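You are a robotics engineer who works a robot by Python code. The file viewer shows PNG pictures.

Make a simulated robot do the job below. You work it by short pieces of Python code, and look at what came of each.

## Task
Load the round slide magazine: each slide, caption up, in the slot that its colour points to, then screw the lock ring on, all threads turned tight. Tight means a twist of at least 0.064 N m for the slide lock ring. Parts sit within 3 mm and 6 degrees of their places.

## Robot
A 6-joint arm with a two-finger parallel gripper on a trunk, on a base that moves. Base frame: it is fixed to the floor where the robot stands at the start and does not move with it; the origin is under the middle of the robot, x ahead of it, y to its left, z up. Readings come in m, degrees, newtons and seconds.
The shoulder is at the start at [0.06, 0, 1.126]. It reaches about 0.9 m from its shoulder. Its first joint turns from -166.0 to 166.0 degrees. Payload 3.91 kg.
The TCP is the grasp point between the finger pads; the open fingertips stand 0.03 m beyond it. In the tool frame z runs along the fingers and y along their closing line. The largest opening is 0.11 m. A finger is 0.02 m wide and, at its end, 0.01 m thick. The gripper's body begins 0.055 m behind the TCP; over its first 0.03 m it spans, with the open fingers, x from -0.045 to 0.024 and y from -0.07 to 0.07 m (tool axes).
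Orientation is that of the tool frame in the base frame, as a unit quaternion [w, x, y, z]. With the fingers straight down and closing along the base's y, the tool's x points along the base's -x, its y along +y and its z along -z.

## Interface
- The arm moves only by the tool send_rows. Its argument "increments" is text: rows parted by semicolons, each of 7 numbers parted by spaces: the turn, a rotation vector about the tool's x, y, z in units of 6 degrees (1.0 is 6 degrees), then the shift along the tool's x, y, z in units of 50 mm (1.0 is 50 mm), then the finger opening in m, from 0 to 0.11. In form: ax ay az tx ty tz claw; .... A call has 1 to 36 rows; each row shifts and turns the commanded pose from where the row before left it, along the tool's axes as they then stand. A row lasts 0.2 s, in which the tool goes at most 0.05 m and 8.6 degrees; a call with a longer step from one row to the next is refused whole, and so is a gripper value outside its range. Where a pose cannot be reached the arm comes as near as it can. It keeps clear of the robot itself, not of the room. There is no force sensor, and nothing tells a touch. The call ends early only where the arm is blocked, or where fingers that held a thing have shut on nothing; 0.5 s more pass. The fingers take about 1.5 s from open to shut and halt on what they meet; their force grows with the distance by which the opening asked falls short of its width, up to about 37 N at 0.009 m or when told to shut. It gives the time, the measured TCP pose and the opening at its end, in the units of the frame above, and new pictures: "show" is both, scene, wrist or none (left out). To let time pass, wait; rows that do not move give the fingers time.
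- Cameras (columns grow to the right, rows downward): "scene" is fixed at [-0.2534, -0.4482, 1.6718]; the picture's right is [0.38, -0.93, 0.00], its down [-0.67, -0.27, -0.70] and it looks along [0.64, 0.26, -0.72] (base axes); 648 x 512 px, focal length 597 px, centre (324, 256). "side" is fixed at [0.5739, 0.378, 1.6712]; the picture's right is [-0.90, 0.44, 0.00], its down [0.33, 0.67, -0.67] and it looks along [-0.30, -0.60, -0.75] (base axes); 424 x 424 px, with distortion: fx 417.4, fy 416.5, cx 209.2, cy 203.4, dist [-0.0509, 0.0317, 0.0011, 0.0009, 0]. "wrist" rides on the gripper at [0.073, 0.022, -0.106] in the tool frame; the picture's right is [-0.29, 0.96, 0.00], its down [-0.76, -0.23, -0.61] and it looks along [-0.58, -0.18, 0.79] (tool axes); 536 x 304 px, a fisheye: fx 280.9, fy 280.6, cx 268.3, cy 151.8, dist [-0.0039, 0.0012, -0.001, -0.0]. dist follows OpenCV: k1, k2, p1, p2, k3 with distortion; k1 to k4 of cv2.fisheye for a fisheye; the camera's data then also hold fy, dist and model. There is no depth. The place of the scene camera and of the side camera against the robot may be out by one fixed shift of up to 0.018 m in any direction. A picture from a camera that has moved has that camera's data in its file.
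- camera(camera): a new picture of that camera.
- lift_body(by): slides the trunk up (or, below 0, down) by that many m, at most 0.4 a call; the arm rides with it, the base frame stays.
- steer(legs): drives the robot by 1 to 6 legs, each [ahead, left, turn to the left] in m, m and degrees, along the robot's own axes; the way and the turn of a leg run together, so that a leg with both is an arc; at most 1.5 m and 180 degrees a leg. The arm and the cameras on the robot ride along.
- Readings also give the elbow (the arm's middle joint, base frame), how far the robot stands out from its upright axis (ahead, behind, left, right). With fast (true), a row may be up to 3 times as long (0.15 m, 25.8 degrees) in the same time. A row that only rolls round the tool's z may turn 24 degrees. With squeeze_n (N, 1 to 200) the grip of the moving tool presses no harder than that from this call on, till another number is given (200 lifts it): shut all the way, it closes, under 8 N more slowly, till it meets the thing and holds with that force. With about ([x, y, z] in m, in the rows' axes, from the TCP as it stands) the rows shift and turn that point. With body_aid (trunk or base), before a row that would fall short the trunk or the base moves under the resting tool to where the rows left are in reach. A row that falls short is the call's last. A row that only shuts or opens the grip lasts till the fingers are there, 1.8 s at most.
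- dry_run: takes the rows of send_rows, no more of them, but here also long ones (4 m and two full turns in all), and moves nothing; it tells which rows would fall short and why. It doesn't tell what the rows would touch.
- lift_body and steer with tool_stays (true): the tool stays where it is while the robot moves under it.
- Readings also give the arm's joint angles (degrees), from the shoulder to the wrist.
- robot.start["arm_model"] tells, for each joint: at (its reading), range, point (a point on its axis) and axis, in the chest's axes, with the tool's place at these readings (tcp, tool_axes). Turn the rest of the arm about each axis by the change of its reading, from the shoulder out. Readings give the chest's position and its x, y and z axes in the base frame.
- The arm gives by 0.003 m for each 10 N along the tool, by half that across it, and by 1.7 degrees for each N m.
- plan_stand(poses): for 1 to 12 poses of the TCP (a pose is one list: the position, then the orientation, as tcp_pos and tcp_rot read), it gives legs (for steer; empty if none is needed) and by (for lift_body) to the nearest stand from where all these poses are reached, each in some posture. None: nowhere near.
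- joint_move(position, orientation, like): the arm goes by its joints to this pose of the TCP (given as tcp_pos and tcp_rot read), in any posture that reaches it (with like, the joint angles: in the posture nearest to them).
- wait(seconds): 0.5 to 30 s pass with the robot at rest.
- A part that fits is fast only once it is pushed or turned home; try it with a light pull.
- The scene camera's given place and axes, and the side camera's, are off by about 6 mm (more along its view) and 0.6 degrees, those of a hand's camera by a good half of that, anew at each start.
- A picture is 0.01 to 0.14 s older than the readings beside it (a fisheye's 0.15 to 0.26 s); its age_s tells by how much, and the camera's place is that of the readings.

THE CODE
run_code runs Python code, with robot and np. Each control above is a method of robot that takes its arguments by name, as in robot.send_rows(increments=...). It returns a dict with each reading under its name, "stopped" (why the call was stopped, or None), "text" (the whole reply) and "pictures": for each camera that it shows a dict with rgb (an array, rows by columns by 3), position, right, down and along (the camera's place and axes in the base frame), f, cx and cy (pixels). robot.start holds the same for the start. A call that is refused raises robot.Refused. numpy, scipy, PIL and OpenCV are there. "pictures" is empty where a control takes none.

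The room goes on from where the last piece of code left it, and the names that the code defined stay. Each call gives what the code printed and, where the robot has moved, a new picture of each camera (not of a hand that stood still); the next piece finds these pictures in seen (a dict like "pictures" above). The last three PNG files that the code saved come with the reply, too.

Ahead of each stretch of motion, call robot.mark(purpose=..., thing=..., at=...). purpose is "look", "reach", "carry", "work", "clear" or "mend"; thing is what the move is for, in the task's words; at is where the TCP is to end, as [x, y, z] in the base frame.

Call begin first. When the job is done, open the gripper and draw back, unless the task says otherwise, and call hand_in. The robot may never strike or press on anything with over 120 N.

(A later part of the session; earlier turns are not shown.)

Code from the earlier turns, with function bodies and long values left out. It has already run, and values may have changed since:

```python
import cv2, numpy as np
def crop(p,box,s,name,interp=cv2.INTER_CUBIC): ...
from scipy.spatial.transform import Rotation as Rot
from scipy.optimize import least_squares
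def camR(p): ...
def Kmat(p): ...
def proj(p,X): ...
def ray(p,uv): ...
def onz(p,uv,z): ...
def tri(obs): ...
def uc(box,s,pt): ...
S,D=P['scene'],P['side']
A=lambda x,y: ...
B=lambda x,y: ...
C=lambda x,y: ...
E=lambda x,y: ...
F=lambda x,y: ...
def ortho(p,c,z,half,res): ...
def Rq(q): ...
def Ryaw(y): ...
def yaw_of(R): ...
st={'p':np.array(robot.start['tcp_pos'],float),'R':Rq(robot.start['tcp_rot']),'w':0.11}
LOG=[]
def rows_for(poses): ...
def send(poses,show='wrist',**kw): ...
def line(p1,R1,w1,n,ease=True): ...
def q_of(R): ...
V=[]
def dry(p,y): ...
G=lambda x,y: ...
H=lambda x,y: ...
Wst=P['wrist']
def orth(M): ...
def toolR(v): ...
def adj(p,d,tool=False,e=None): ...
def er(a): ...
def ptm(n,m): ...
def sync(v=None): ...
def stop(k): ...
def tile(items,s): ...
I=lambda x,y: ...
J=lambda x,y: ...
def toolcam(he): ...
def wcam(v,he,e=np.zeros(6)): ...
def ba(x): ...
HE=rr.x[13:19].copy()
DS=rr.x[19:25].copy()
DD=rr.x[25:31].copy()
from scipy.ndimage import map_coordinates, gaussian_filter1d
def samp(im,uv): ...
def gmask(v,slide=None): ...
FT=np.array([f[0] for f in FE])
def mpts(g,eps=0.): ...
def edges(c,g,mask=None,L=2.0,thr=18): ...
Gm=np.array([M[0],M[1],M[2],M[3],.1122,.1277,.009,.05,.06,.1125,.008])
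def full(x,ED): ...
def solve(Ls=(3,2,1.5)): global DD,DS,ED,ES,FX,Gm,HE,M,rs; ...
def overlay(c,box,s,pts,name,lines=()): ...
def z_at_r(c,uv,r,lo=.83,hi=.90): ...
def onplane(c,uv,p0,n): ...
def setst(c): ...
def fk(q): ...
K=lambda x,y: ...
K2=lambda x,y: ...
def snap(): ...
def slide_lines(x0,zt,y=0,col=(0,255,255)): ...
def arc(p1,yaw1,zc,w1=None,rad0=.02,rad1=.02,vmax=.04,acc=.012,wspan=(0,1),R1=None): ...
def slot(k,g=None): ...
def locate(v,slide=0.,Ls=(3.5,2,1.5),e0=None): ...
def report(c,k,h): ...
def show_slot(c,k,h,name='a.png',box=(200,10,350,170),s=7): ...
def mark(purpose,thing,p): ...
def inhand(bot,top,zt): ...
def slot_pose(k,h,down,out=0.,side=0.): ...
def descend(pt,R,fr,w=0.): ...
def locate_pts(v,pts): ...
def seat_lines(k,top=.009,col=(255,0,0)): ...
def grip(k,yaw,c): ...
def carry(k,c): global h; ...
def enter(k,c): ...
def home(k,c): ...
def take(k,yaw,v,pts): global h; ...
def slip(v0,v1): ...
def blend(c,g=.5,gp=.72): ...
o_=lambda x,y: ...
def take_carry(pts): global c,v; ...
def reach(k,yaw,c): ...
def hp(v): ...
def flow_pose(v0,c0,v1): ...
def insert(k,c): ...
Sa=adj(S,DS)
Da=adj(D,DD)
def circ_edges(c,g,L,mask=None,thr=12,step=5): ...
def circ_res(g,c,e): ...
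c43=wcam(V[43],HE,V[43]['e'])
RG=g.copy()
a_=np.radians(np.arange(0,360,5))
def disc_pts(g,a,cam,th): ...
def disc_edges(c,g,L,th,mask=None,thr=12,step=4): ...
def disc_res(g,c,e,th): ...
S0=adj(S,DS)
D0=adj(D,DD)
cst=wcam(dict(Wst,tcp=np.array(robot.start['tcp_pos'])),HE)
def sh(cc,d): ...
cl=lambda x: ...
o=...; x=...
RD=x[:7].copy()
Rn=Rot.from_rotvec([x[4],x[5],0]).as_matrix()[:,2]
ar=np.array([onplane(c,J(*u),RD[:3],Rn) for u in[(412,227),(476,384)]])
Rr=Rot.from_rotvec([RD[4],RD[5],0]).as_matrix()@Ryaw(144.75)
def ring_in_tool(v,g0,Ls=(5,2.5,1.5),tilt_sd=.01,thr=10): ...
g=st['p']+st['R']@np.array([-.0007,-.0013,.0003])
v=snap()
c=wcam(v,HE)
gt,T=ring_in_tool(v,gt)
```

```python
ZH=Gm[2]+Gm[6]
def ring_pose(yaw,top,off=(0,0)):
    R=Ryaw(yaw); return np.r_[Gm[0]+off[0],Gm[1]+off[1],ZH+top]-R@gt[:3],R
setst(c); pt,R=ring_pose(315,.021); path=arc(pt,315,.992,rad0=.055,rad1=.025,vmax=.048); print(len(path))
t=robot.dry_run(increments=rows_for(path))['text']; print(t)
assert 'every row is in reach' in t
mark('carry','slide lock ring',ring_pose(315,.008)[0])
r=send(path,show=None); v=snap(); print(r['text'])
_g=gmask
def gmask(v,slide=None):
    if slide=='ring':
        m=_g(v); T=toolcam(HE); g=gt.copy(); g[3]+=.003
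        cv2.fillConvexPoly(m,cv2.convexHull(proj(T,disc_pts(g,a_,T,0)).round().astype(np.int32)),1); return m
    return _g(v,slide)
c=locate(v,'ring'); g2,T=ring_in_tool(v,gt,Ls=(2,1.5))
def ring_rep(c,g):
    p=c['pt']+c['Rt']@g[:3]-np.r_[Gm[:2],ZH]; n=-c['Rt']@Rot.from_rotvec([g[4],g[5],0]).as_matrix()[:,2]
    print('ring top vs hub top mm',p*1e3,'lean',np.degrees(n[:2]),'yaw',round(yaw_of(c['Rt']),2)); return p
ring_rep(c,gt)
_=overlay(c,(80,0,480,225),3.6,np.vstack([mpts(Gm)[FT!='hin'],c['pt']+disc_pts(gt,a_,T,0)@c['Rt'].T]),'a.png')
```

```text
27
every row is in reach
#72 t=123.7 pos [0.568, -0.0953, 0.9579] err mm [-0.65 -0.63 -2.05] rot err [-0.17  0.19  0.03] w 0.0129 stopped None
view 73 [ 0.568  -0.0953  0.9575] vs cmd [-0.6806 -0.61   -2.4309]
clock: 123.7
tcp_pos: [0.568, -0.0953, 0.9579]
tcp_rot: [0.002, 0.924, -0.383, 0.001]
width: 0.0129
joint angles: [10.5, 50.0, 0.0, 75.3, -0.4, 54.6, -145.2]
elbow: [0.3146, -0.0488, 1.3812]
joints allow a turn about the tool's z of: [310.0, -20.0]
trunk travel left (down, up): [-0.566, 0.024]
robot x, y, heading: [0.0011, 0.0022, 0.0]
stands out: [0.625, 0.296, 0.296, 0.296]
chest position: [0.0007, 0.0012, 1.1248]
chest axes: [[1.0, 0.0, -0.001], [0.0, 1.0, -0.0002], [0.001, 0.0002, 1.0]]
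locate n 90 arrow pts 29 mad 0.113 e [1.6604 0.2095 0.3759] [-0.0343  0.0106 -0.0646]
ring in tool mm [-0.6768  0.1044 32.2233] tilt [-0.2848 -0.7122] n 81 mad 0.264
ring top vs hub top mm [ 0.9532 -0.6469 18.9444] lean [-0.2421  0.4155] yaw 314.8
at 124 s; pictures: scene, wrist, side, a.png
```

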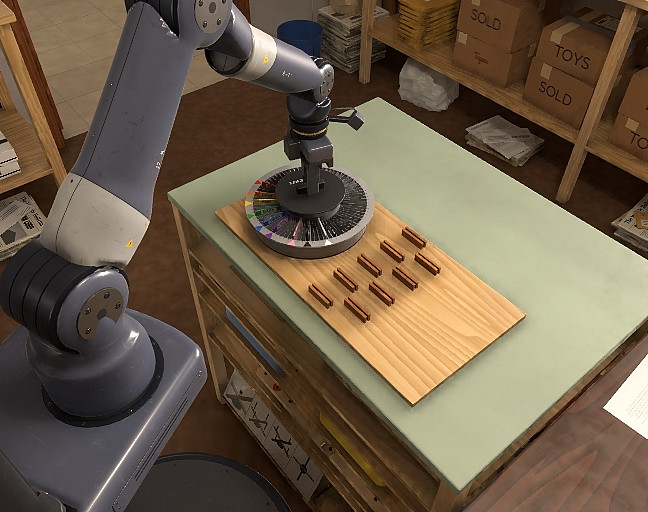

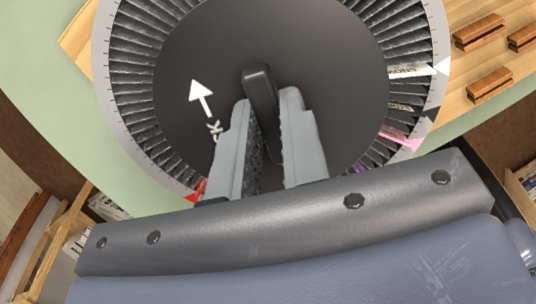

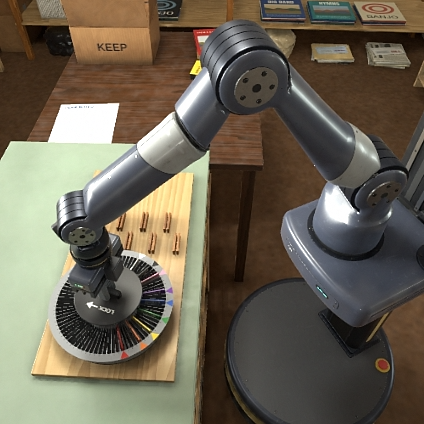

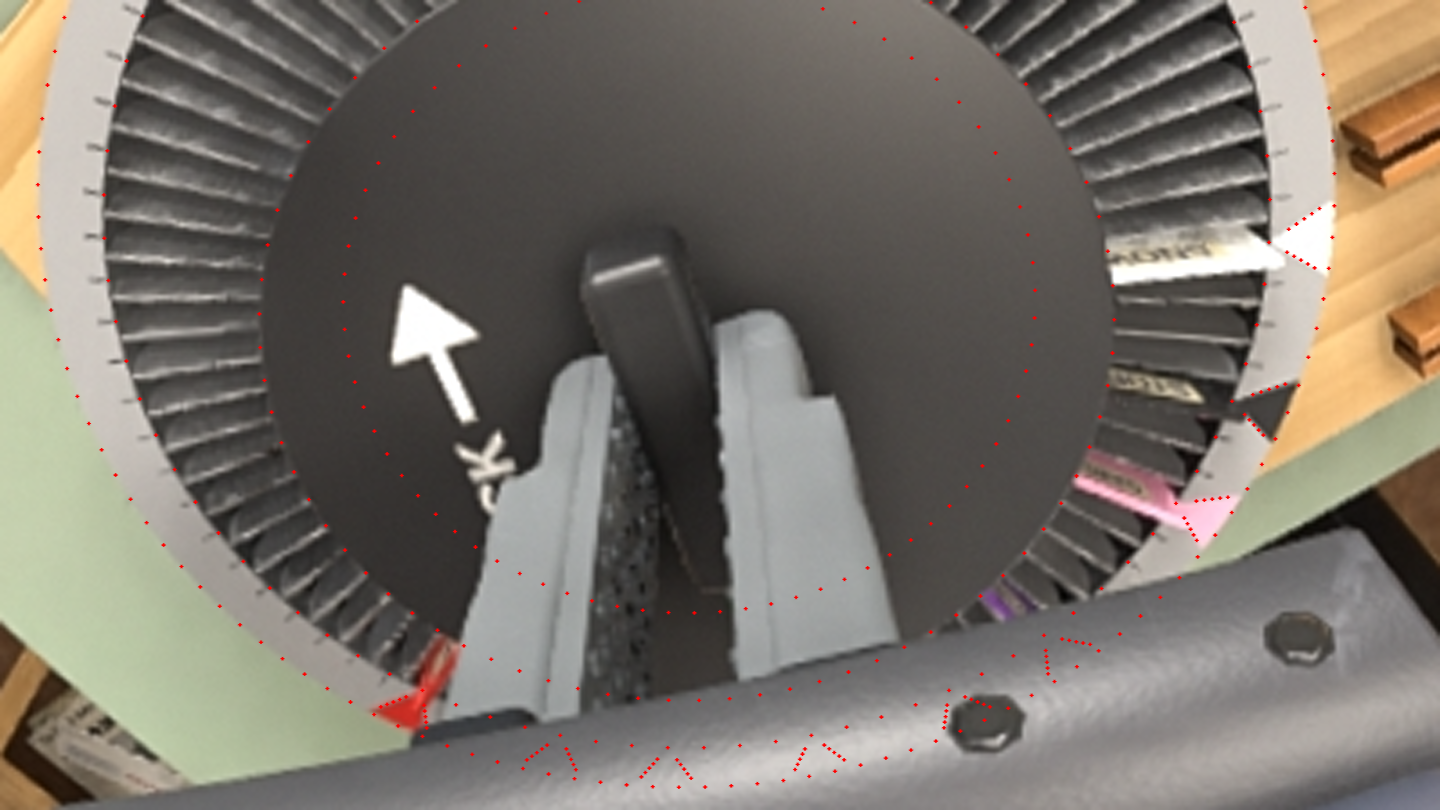

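```python
gt[4:6]=0; gt[1]=.0002
def arrow_pos(v):
    im=v['rgb'].astype(float).mean(2); sub=im[45:125,165:240]; th=(np.median(sub[25:60,8:55])+sub.max())/2
    n,lab,stt,cen=cv2.connectedComponentsWithStats((cv2.erode((sub>th).astype(np.uint8),np.ones((1,1),np.uint8))))
    cand=[i for i in range(1,n) if 200<stt[i,4]<600]; i=min(cand,key=lambda i:np.hypot(cen[i][0]-35,cen[i][1]-48))
    p=onz(toolcam(HE),cen[i]+[165,45],gt[2])[0]-gt[:3]; print('arrow px',cen[i]+[165,45],'angle in tool',round(np.degrees(np.arctan2(p[1],p[0])),2),'r',round(np.hypot(p[0],p[1])*1e3,2)); return np.degrees(np.arctan2(p[1],p[0]))
A0=arrow_pos(v)
def rblend(c,gp=.8,gz=None):
    d=c['pt']+c['Rt']@gt[:3]-(st['p']+st['R']@gt[:3]); st['p']=st['p']+d*np.array([gp,gp,gp if gz is None else gz])
rblend(c); pt,R=ring_pose(315,.006)
send(descend(pt,R,[.1,.35,.6,.8,1,1]),show=None); v=snap(); c=locate(v,'ring'); ring_rep(c,gt); ring_in_tool(v,gt,Ls=(2,1.5)); arrow_pos(v)
_=overlay(c,(80,0,480,225),3.6,np.vstack([mpts(Gm)[(FT!='hin')&(FT!='hout')],c['pt']+disc_pts(gt,a_,T,0)@c['Rt'].T]),'a.png')
sc=robot.camera(camera='scene')['pictures']['scene']; crop(sc,(260,160,360,240),12,'b.png')
```

```text
arrow px [199.601   94.7979] angle in tool -60.36 r 39.45
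#73 t=125.1 pos [0.5682, -0.0953, 0.9467] err mm [-0.4  -0.58  1.75] rot err [-0.11  0.04  0.03] w 0.0129 stopped None
view 74 [ 0.5679 -0.095   0.9461] vs cmd [-0.6832 -0.2771  1.1857]
locate n 77 arrow pts 22 mad 0.103 e [ 1.1135 -0.2319  0.429 ] [-0.0883  0.0484 -0.0065]
ring top vs hub top mm [ 0.4035 -0.7108  7.6138] lean [0.0494 0.3625] yaw 314.83
ring in tool mm [-1.3762  0.3856 32.3836] tilt [0.6681 1.1716] n 68 mad 0.26
arrow px [199.6809  94.9894] angle in tool -60.52 r 39.4
at 125 s; pictures: scene, wrist, side, a.png, b.png
```

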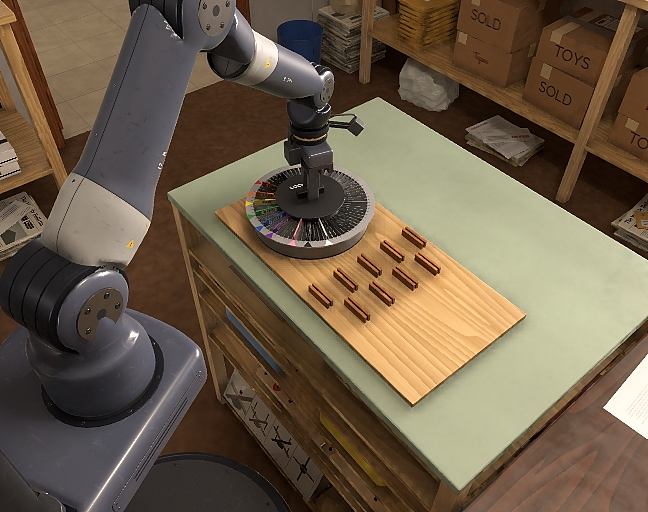

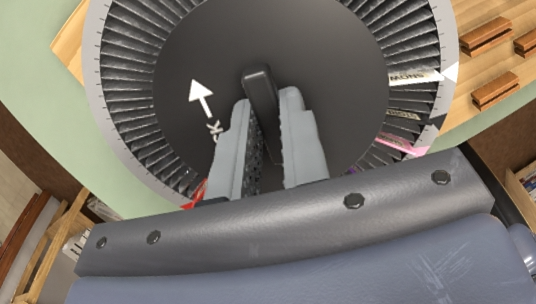

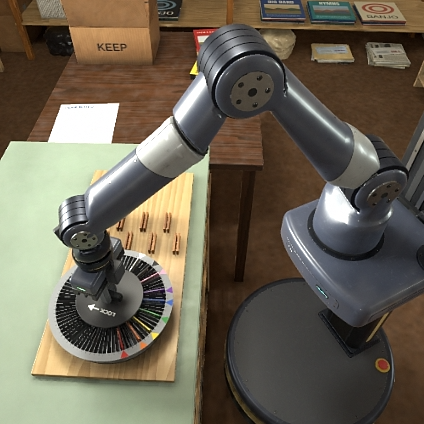

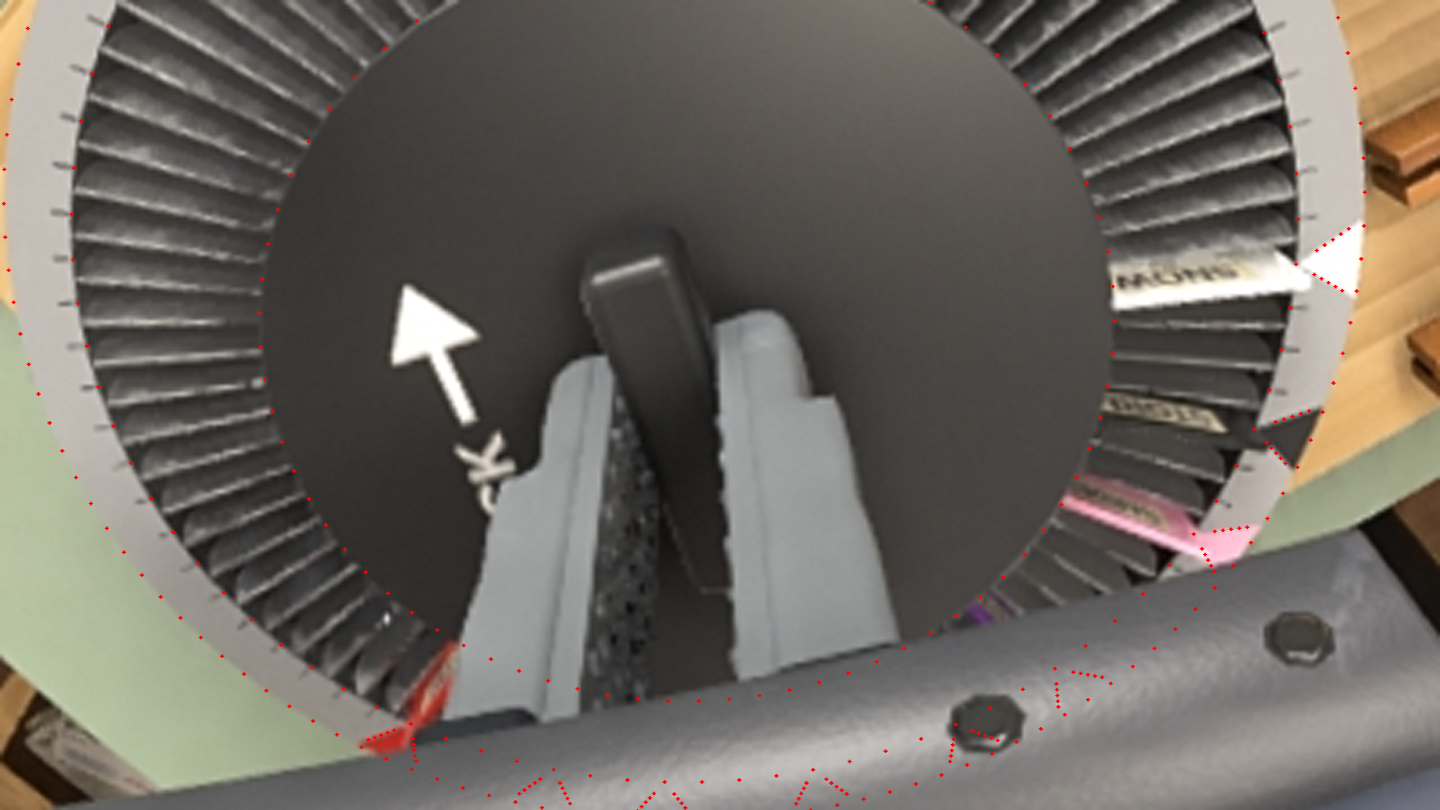

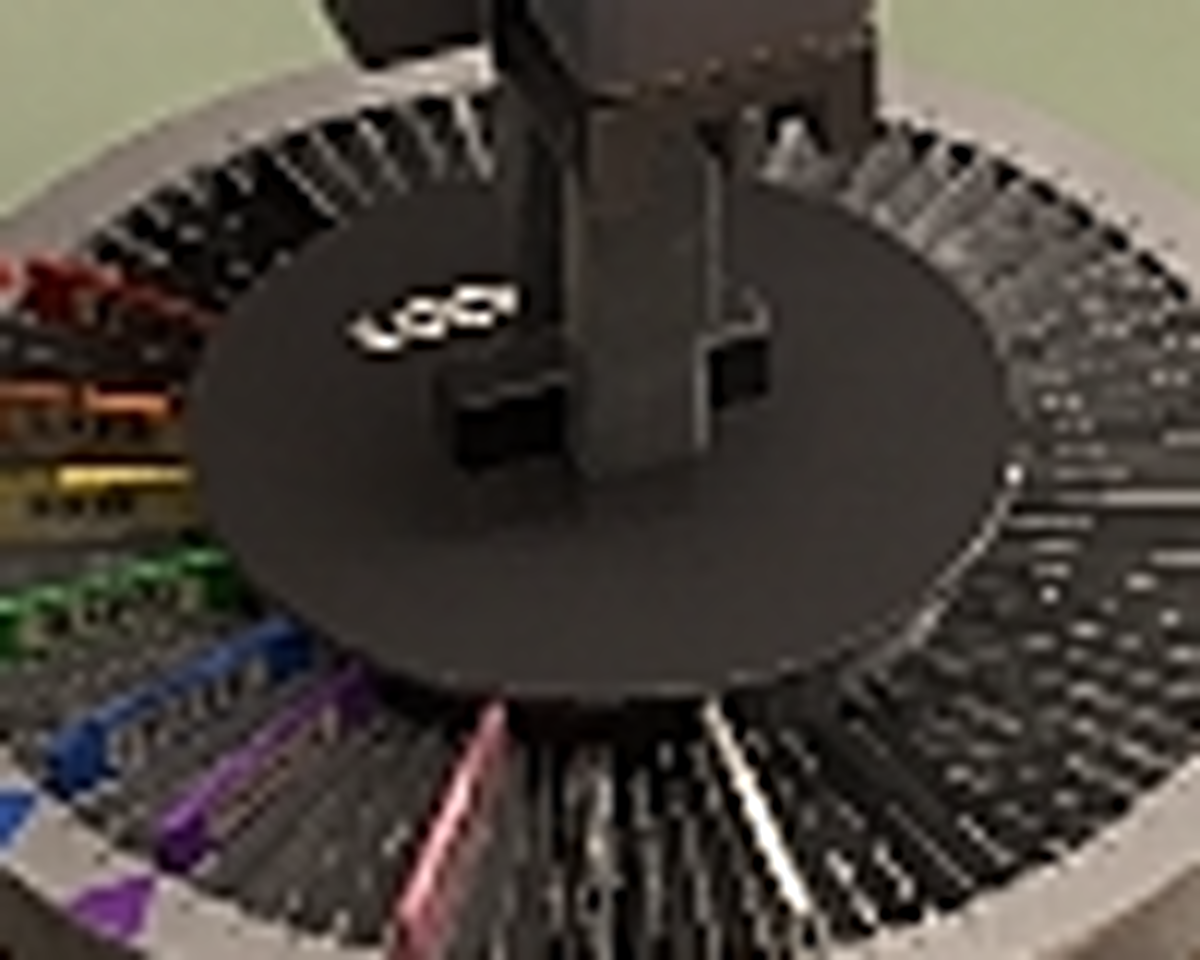

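```python
mark('work','slide lock ring',ring_pose(315,.003)[0])
st['p']=st['p']+np.array([.0002,-.0004,0])
pt,R=ring_pose(315,.0035)
RH=[]
def rstate():
    global v,c
    v=snap(); c=locate(v,'ring'); p=ring_rep(c,gt); a=arrow_pos(v); RH.append((yaw_of(st['R']),yaw_of(c['Rt']),(st['p']+st['R']@gt[:3])[2]-ZH,*p,a,v['w'])); return p,a
send(descend(pt,R,[.5,1,1]),show=None); rstate()
```

```text
#74 t=125.8 pos [0.5682, -0.0953, 0.9467] err mm [-0.4  -0.58  4.25] rot err [-0.06  0.15  0.03] w 0.0129 stopped None
view 75 [ 0.5679 -0.095   0.9461] vs cmd [-0.7087 -0.2413  3.6686]
locate n 79 arrow pts 22 mad 0.105 e [ 1.1008 -0.2585  0.4156] [-0.0907  0.0519  0.0041]
ring top vs hub top mm [ 0.3787 -0.7113  7.583 ] lean [0.0254 0.3794] yaw 314.85
arrow px [199.6613  94.9812] angle in tool -60.52 r 39.41
at 126 s; pictures: scene, wrist, side
```

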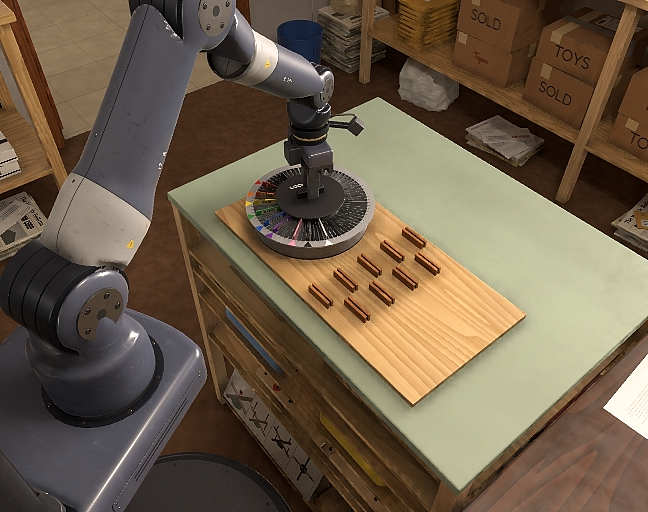

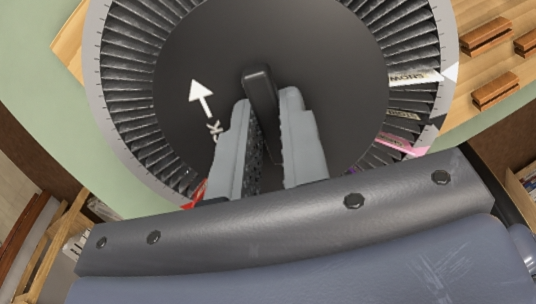

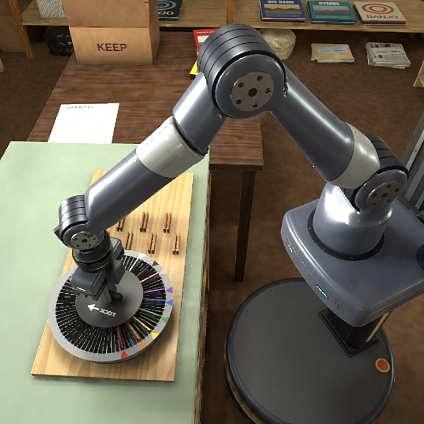

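```python
YW=315.; TOP=.0035
def turn(deg,top,step=8.,**kw):
    global YW,TOP
    n=int(np.ceil(abs(deg)/step)); ps=[(*ring_pose(YW-deg*i/n,TOP+(top-TOP)*i/n),0.) for i in range(1,n+1)]
    r=send(ps,show=None,**kw); YW-=deg; TOP=top; return rstate()
p,a=turn(40,.0045,squeeze_n=10)
_=overlay(c,(60,0,480,225),3.5,np.vstack([mpts(Gm)[(FT!='hin')&(FT!='hout')],c['pt']+disc_pts(gt,a_,T,0)@c['Rt'].T]),'a.png')
```

```text
#75 t=127.2 pos [0.5674, -0.0957, 0.946] err mm [-0.85 -0.66  2.55] rot err [-0.09  0.24 -0.19] w 0.0134 stopped None
view 76 [ 0.5677 -0.0954  0.9454] vs cmd [-0.5264 -0.3789  1.9251]
locate n 56 arrow pts 6 mad 0.137 e [ 0.2348 -0.2542  0.2017] [-0.0231  0.0057 -0.3568]
ring top vs hub top mm [-0.3571 -0.8218  6.6242] lean [0.1235 0.3388] yaw 274.65
arrow px [199.7251  95.1283] angle in tool -60.64 r 39.37
at 127 s; pictures: scene, wrist, side, a.png
```

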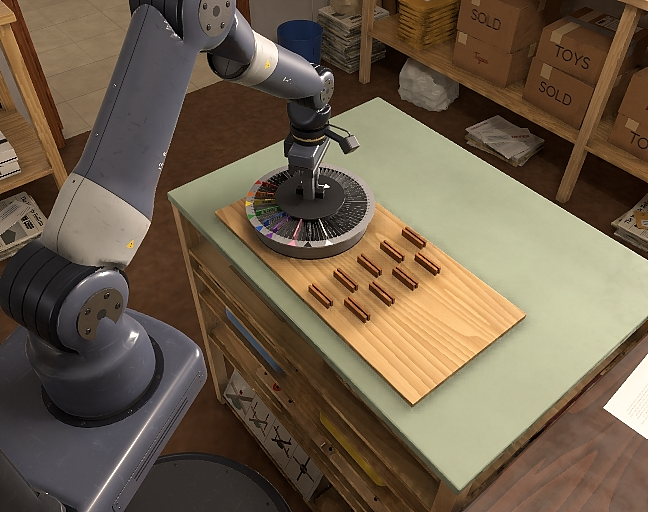

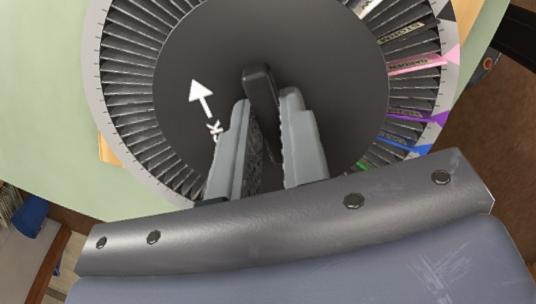

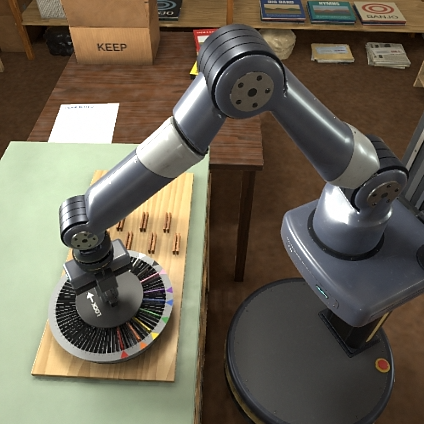

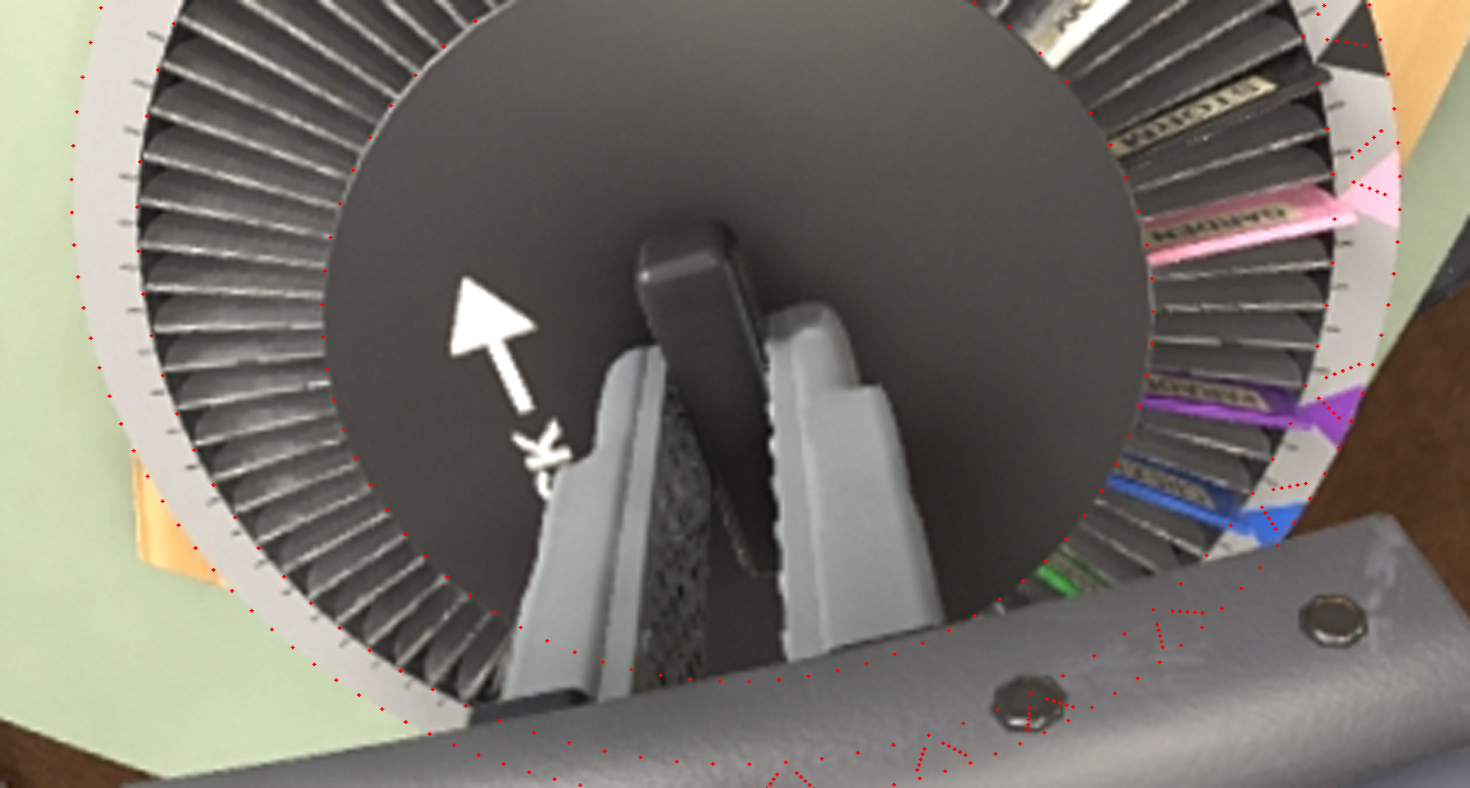

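```python
G0=Gm.copy()
def fixed_now():
    s=adj(S,DS); s['rgb']=robot.camera(camera='scene')['pictures']['scene']['rgb']; d=adj(D,DD); d['rgb']=robot.camera(camera='side')['pictures']['side']['rgb']; return s,d
def polar(c,g,r0,r1,z,n=1440):
    a=np.radians(np.arange(n)*360/n); rs_=np.linspace(r0,r1,5)
    return np.mean([samp(c['rgb'],proj(c,np.c_[g[0]+r*np.cos(a),g[1]+r*np.sin(a),np.full(n,z)])) for r in rs_],0)
chroma=lambda p:p-p.mean(1,keepdims=True)
REF=[chroma(polar(cc,G0,.12,.125,G0[2])) for cc in(S0,D0)]
def mag_fit(cams,g):
    g=g.copy(); cur=[chroma(polar(cc,g,.12,.125,g[2])) for cc in cams]
    sc=[sum(np.sum((np.roll(r,s_,0)-r.mean(0))*q) for r,q in zip(REF,cur)) for s_ in range(-160,161)]; g[3]=G0[3]+(np.argmax(sc)-160)/4
    for L_ in(2,1.5,1.2):
        es=[edges(cc,g,None,L_) for cc in cams]; es=[tuple(x[(FT[e[0]]!='hin')&(FT[e[0]]!='hout')] for x in e) for e in es]
        def f(x):
            gg=g.copy(); gg[[0,1,3]]=x; X=mpts(gg); return np.concatenate([np.sum((proj(cc,X[i])-uv)*n,1)/.2 for cc,(i,uv,n) in zip(cams,es)])
        o=least_squares(f,g[[0,1,3]],loss='cauchy',x_scale=[.001,.001,.5]); g[[0,1,3]]=o.x
    print('magazine shift mm',(g[:2]-G0[:2])*1e3,'turn',round(g[3]-G0[3],2)); return g
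mag_fit((S0,D0),G0); mag_fit((Sa,Da),G0)
cams=fixed_now(); Gn=mag_fit(cams,G0)
Gk=Gm; Gm=Gn; v=snap(); c=locate(v,'ring'); ring_rep(c,gt); ring_in_tool(v,gt,Ls=(2,1.5),tilt_sd=.003); Gm=Gk
print([LOG[i]['joint angles'] for i in(-3,-2,-1)])
crop(cams[0],(240,150,380,265),9,'a.png')
```

```text
magazine shift mm [-0.0038  0.0128] turn -0.03
magazine shift mm [-0.008  -0.0183] turn -0.01
magazine shift mm [-0.2428 -1.1148] turn -0.06
view 77 [ 0.5677 -0.0954  0.9454] vs cmd [-0.5264 -0.3789  1.9251]
locate n 56 arrow pts 3 mad 0.107 e [ 0.3907 -1.1022  0.0213] [-0.0475  0.1564 -0.0608]
ring top vs hub top mm [-0.0454 -0.5703  6.4446] lean [0.2725 0.3637] yaw 274.95
ring in tool mm [-0.6468  0.073  32.3814] tilt [ 0.0785 -0.6083] n 80 mad 0.221
[[10.6, 51.2, 0.0, 75.6, -0.3, 53.2, -145.3], [10.5, 51.2, 0.0, 75.5, -0.3, 53.2, -145.2], [10.6, 51.2, 0.0, 75.7, -0.4, 53.1, -105.5]]
at 127 s; pictures: a.png
```

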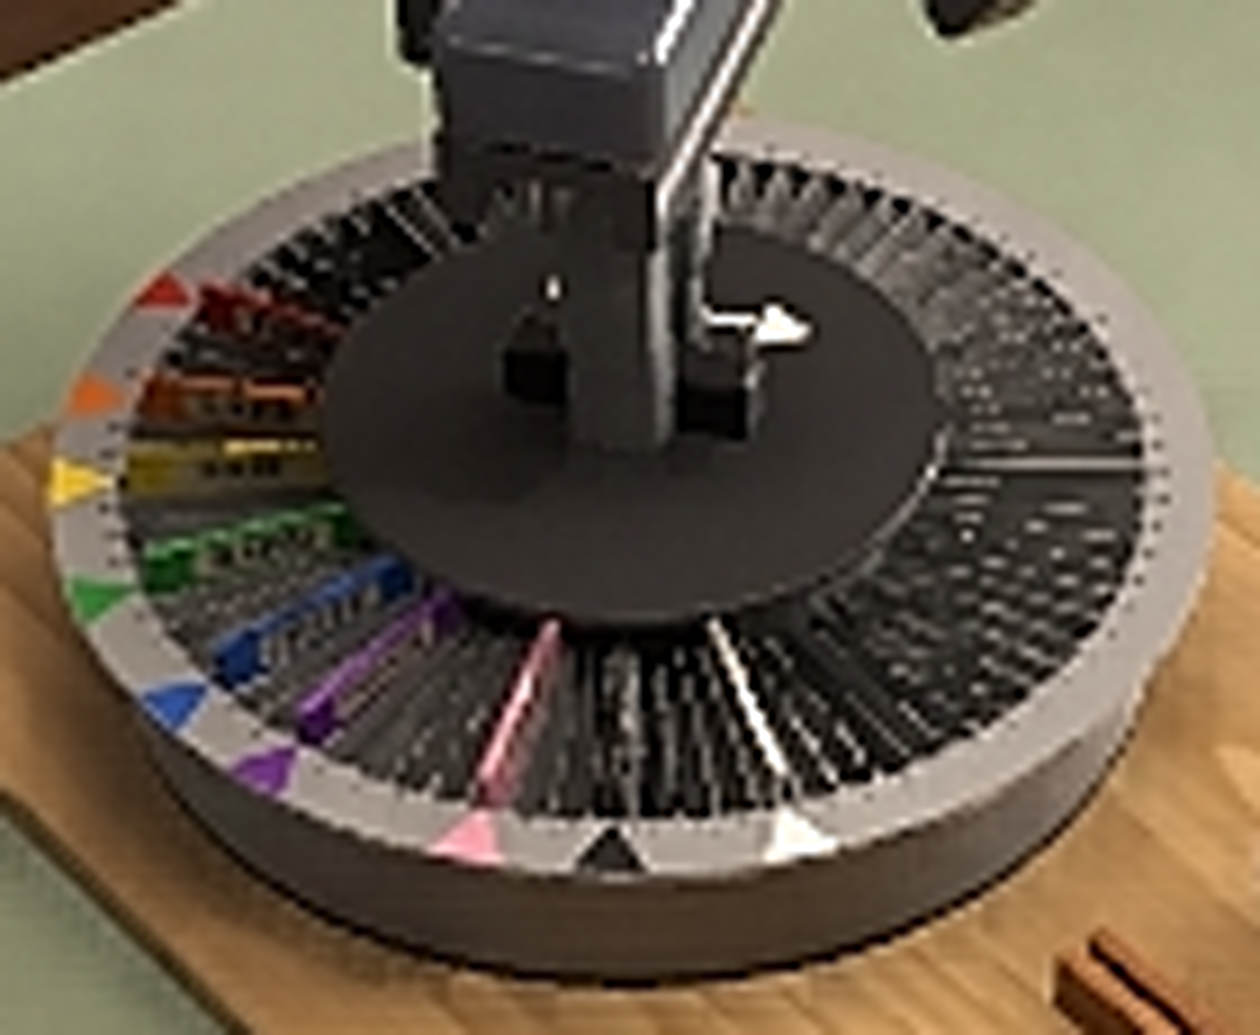

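```python
def shifts(a,b,pts):
    u1,s_,_=cv2.calcOpticalFlowPyrLK(hp(a),hp(b),np.float32(pts),None,winSize=(15,15),maxLevel=1); return np.round(u1-np.float32(pts),2).tolist()
print(shifts(Sa,cams[0],[(320,294),(357,308),(382,292),(459,488),(308,244),(328,242),(248,203),(258,227)]))
print(shifts(Da,cams[1],[(173,379),(32,374),(176,243),(209,146),(124,355),(154,336),(170,303),(142,256)]))
print(V[-1]['age_s'],V[-2]['age_s'],LOG[-1]['text'])
```

```text
[[-0.0, -0.0], [0.019999999552965164, 0.029999999329447746], [0.009999999776482582, 0.009999999776482582], [0.009999999776482582, -0.0], [-0.009999999776482582, 0.14000000059604645], [0.4399999976158142, 0.20999999344348907], [0.4399999976158142, 0.28999999165534973], [0.38999998569488525, 0.07000000029802322]]
[[0.09000000357627869, -0.009999999776482582], [-0.019999999552965164, 0.009999999776482582], [0.0, 0.019999999552965164], [0.9900000095367432, 0.03999999910593033], [-0.20000000298023224, -0.5], [-0.15000000596046448, -0.5899999737739563], [-0.18000000715255737, -0.4300000071525574], [-0.10999999940395355, -0.36000001430511475]]
0.172 0.172 clock: 127.2
tcp_pos: [0.5674, -0.0957, 0.946]
tcp_rot: [0.002, 0.738, -0.674, 0.001]
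width: 0.0134
joint angles: [10.6, 51.2, 0.0, 75.7, -0.4, 53.1, -105.5]
elbow: [0.3201, -0.049, 1.3812]
joints allow a turn about the tool's z of: [270.0, -60.0]
trunk travel left (down, up): [-0.566, 0.024]
robot x, y, heading: [0.0011, 0.0022, 0.0]
stands out: [0.626, 0.296, 0.296, 0.296]
chest position: [0.0003, 0.0005, 1.1253]
chest axes: [[1.0, 0.0, -0.0007], [0.0, 1.0, -0.0001], [0.0007, 0.0001, 1.0]]
at 127 s; pictures: none, as the robot has not moved
```

```python
RC=G0[:2].copy(); Gm=Gn.copy()
def ring_pose(yaw,top,off=(0,0)):
    R=Ryaw(yaw); return np.r_[RC[0]+off[0],RC[1]+off[1],ZH+top]-R@gt[:3],R
def turn(deg,top,step=8.,**kw):
    global YW,TOP,Gm,cams
    n=int(np.ceil(abs(deg)/step)); ps=[(*ring_pose(YW-deg*i/n,TOP+(top-TOP)*i/n),0.) for i in range(1,n+1)]
    r=send(ps+[ps[-1]],show=None,**kw); YW-=deg; TOP=top; cams=fixed_now(); Gm=mag_fit(cams,Gm); return rstate()
def rshow(): overlay(c,(60,0,480,225),3.5,np.vstack([mpts(Gm)[(FT!='hin')&(FT!='hout')],c['pt']+disc_pts(gt,a_,T,0)@c['Rt'].T]),'a.png')
p,a=turn(40,.0035); rshow()
```

```text
#76 t=128.5 pos [0.5674, -0.0951, 0.9456] err mm [-0.38 -0.05  3.15] rot err [ 0.19  0.62 -0.03] w 0.0134 stopped None
magazine shift mm [-0.2409 -1.0694] turn -0.05
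view 78 [ 0.5666 -0.0949  0.9454] vs cmd [-1.157   0.1498  2.9317]
locate n 48 arrow pts 3 mad 0.11 e [ 0.4951 -1.7777 -0.8561] [0.2552 0.0731 0.0253]
ring top vs hub top mm [-0.5671 -0.7853  5.5712] lean [0.2604 0.4035] yaw 234.98
arrow px [199.8942  94.9259] angle in tool -60.43 r 39.28
at 128 s; pictures: scene, wrist, side, a.png
```

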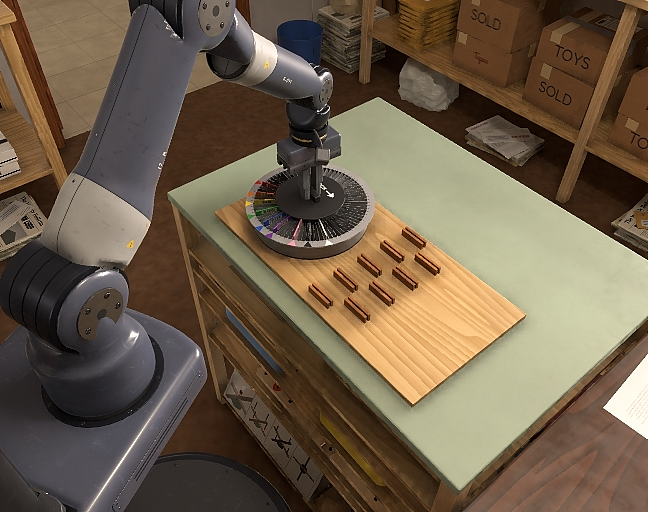

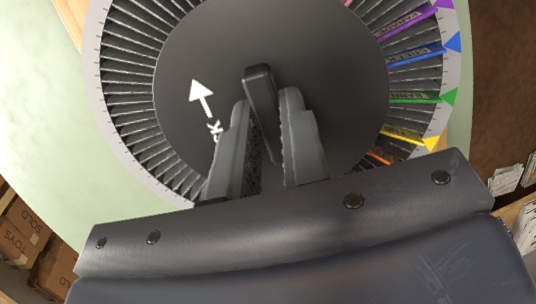

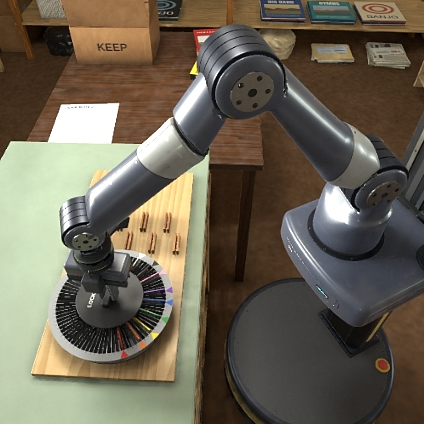

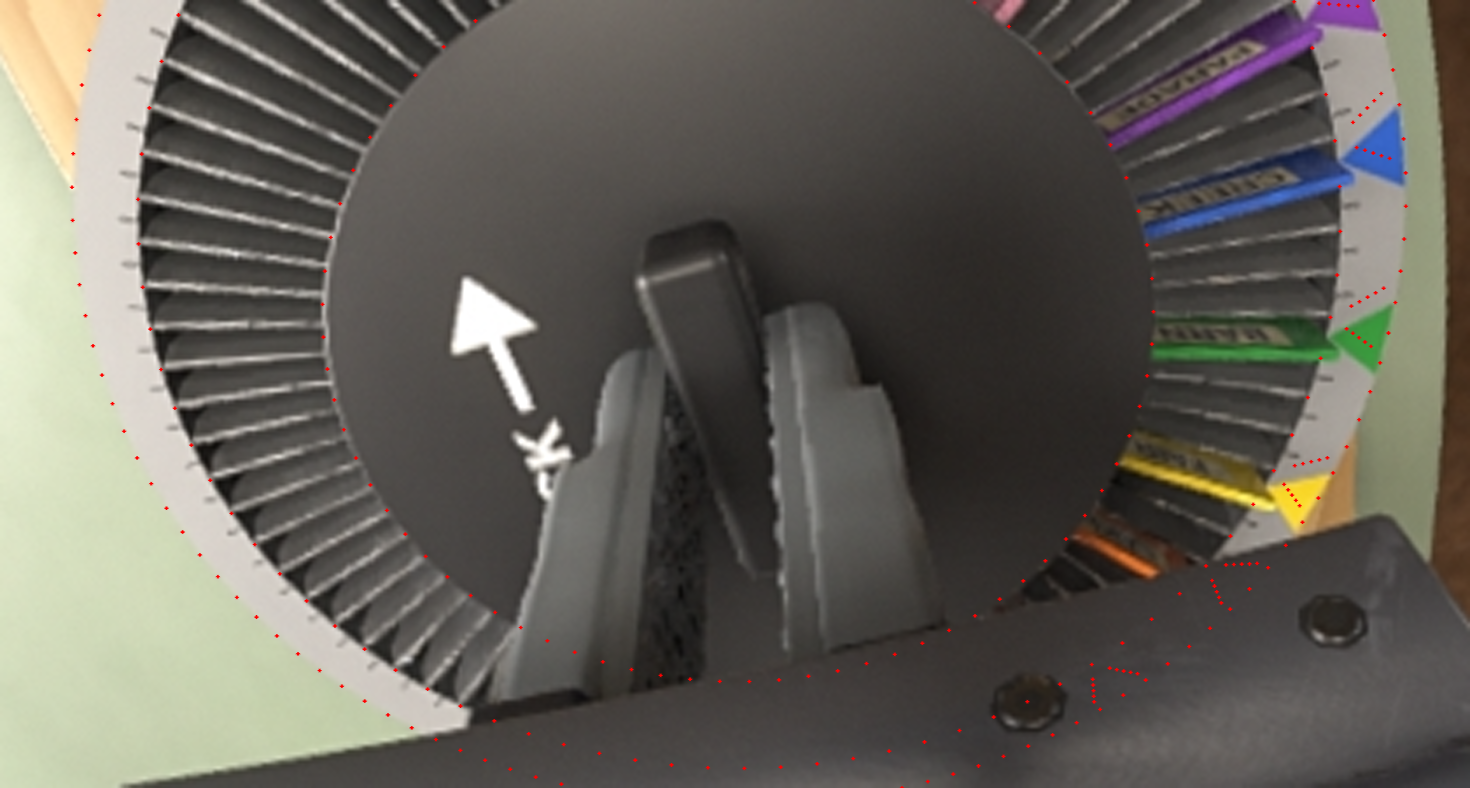

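```python
import io,contextlib
def rstate():
    global v,c,Gm
    v=snap(); g=Gm.copy(); m=gmask(v,'ring'); best=None; e0=V[-2].get('e',np.zeros(6))*[1,1,1,0,0,0]
    for d in np.arange(-5,1.1,.5):
        gg=g.copy(); gg[3]+=d; i,uv,n=edges(wcam(v,HE,e0),gg,m,2); s_=(FT[i]=='ar').sum()
        if best is None or s_>best[0]: best=(s_,d)
    Gm=g.copy(); Gm[3]+=best[1]; c=locate(v,'ring',e0=e0); print('picture lag deg',-best[1]); Gm=g
    p=ring_rep(c,gt); a=arrow_pos(v); RH.append((YW,TOP,*p,a,v['w'],Gm[3]-G0[3])); return p,a
rstate()
p,a=turn(40,.0025); rshow()
```

```text
view 79 [ 0.5666 -0.0949  0.9454] vs cmd [-1.157   0.1498  2.9317]
locate n 77 arrow pts 32 mad 0.1 e [ 0.3782 -1.3382 -0.7569] [0.0047 0.0037 0.6271]
picture lag deg 1.5
ring top vs hub top mm [-0.648  -0.4854  5.6689] lean [0.1841 0.656 ] yaw 235.58
arrow px [200.0103  95.0052] angle in tool -60.49 r 39.22
#77 t=129.8 pos [0.5661, -0.0933, 0.9447] err mm [-1.31  1.46  3.25] rot err [ 0.51  0.53 -0.17] w 0.0134 stopped None
magazine shift mm [-0.2374 -1.0324] turn -0.05
view 80 [ 0.5659 -0.0939  0.9444] vs cmd [-1.4758  0.8235  2.9075]
locate n 86 arrow pts 29 mad 0.108 e [ 0.1144 -1.8217 -0.6405] [-0.0116 -0.0531  0.3677]
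picture lag deg 2.5
ring top vs hub top mm [-1.1802 -0.2393  4.7641] lean [0.0941 0.4965] yaw 195.53
arrow px [200.0742  94.9028] angle in tool -60.39 r 39.19
at 130 s; pictures: scene, wrist, side, a.png
```

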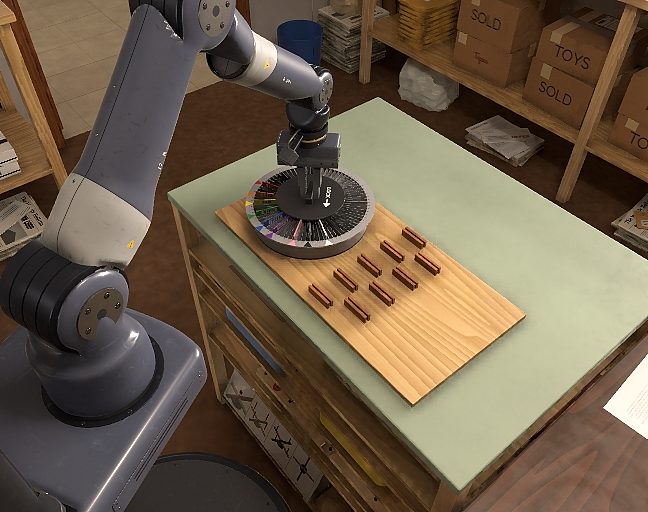

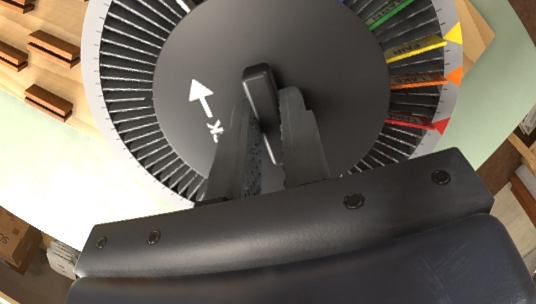

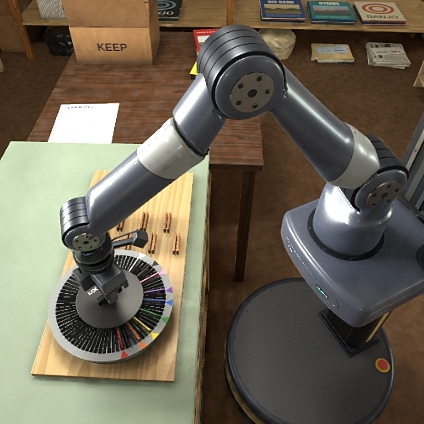

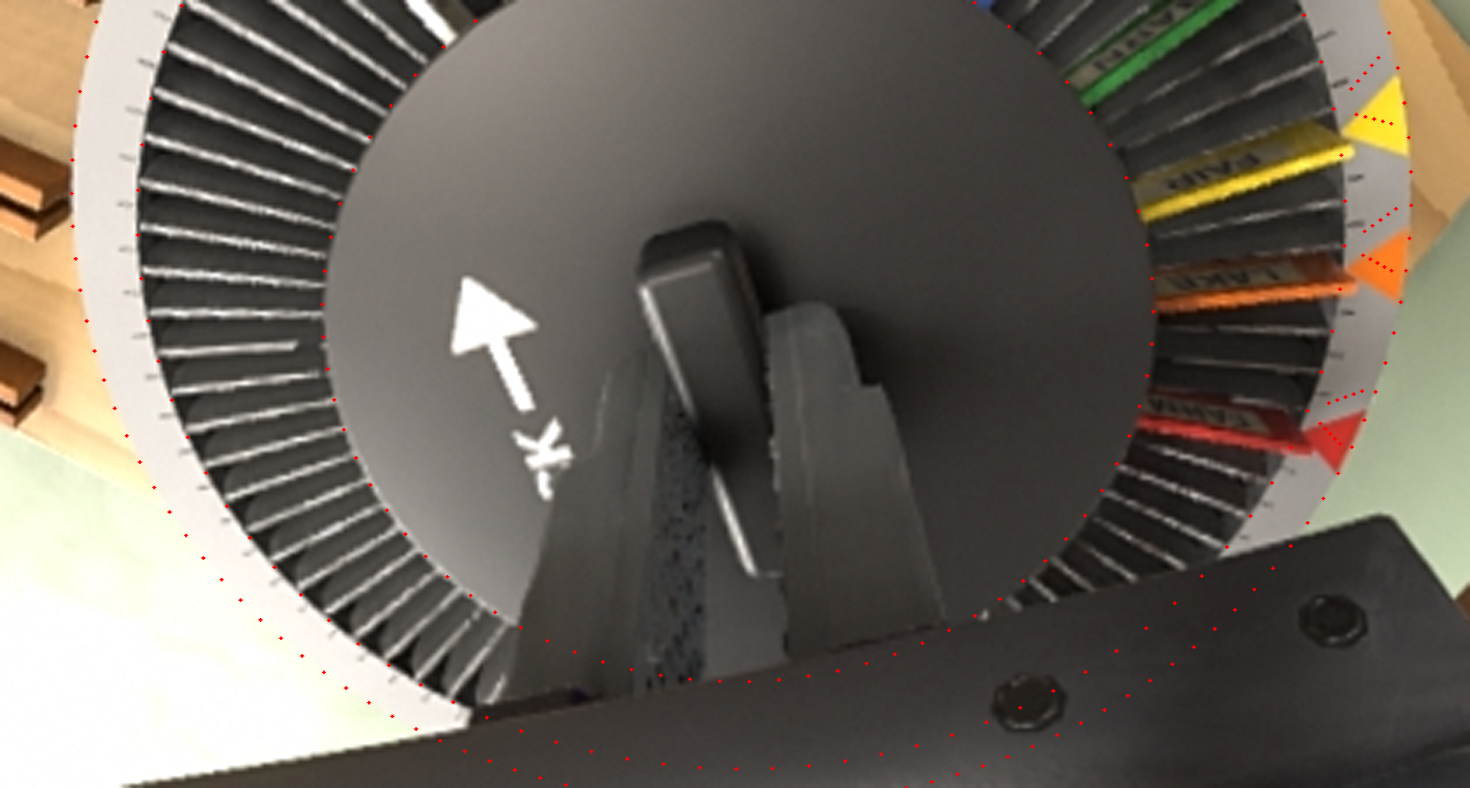

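```python
for i in range(6):
    p,a=turn(15,max(p[2]-.0026,.0005),step=5.)
    if abs(Gm[3]-G0[3])>.6 or abs(a+60.45)>1.0 or v['w']>.0140 or LOG[-1]['stopped']: print('resists'); break
rshow(); print(np.array(RH[-7:])*[1,1e3,1e3,1e3,1e3,1,1e3,1])
```

```text
#78 t=130.7 pos [0.566, -0.093, 0.9443] err mm [-1.34  1.6   3.18] rot err [ 0.46 -0.    0.23] w 0.0134 stopped None
magazine shift mm [-0.243  -1.0179] turn -0.05
view 81 [ 0.5657 -0.0937  0.9429] vs cmd [-1.5992  0.8953  1.783 ]
locate n 81 arrow pts 23 mad 0.112 e [ 0.3445 -2.0135  0.4575] [ 0.2585 -0.2095  0.185 ]
picture lag deg 1.5
ring top vs hub top mm [-0.9471 -0.2711  4.4055] lean [-0.1154  0.3051] yaw 180.05
arrow px [199.8997  94.9472] angle in tool -60.45 r 39.28
#79 t=131.6 pos [0.5659, -0.0947, 0.9436] err mm [-1.41 -0.28  2.84] rot err [0.47 0.05 0.17] w 0.0134 stopped None
magazine shift mm [-0.2421 -1.0085] turn -0.05
view 82 [ 0.5661 -0.0945  0.9432] vs cmd [-1.1734 -0.0956  2.4095]
locate n 85 arrow pts 20 mad 0.107 e [ 0.1979 -0.6669 -0.0906] [ 0.1793 -0.0184  0.2531]
picture lag deg 1.5
ring top vs hub top mm [-0.7805  0.067   4.1237] lean [0.084  0.3199] yaw 165.05
arrow px [199.9585  94.9301] angle in tool -60.43 r 39.25
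#80 t=132.5 pos [0.5661, -0.0944, 0.9433] err mm [-1.22 -0.16  2.82] rot err [ 0.47 -0.01 -0.09] w 0.0134 stopped None
magazine shift mm [-0.233  -0.9813] turn -0.05
view 83 [ 0.5656 -0.0942  0.9434] vs cmd [-1.7728  0.0632  2.9396]
locate n 83 arrow pts 20 mad 0.097 e [ 1.275  -0.329  -0.6977] [0.0201 0.0032 0.0681]
picture lag deg 1.5
ring top vs hub top mm [-0.4327  0.4957  3.7644] lean [0.3002 0.3961] yaw 150.23
arrow px [199.8222  94.8056] angle in tool -60.34 r 39.33
#81 t=133.4 pos [0.566, -0.0931, 0.9426] err mm [-1.39  0.98  2.48] rot err [ 0.49 -0.32 -0.23] w 0.0135 stopped None
magazine shift mm [-0.23   -0.9603] turn -0.06
view 84 [ 0.5659 -0.0935  0.942 ] vs cmd [-1.4436  0.5266  1.9278]
locate n 99 arrow pts 30 mad 0.116 e [ 0.8237 -0.5817  0.2894] [-0.0601 -0.0596 -0.4329]
picture lag deg 1.5
ring top vs hub top mm [-0.4333  0.6893  3.3838] lean [0.0746 0.3792] yaw 134.72
arrow px [199.72   95.472] angle in tool -60.94 r 39.35
#82 t=134.6 pos [0.5663, -0.0939, 0.9426] err mm [-1.19  0.03  2.86] rot err [ 0.23 -0.53 -0.51] w 0.0182 stopped None
magazine shift mm [-0.209  -0.9149] turn -0.08
view 85 [ 0.567  -0.0937  0.9418] vs cmd [-0.4613  0.184   2.0735]
locate n 104 arrow pts 39 mad 0.112 e [ 0.4274 -0.8335 -0.049 ] [0.0542 0.091  0.0275]
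picture lag deg -0.0
ring top vs hub top mm [0.1855 0.0444 2.8124] lean [-0.0112  0.4014] yaw 120.5
arrow px [198.6778 109.155 ] angle in tool -73.42 r 40.18
resists
[[235.       3.5     -0.648   -0.4854   5.6689 -60.4875  13.4     -0.0514]
 [195.       2.5     -1.1802  -0.2393   4.7641 -60.387   13.4     -0.0506]
 [180.       2.1641  -0.9471  -0.2711   4.4055 -60.4525  13.4     -0.0485]
 [165.       1.8055  -0.7805   0.067    4.1237 -60.4285  13.4     -0.0492]
 [150.       1.5237  -0.4327   0.4957   3.7644 -60.3385  13.4     -0.0546]
 [135.       1.1644  -0.4333   0.6893   3.3838 -60.9447  13.5     -0.0616]
 [120.       0.7838   0.1855   0.0444   2.8124 -73.4181  18.2     -0.0754]]
at 135 s; pictures: scene, wrist, side, a.png
```

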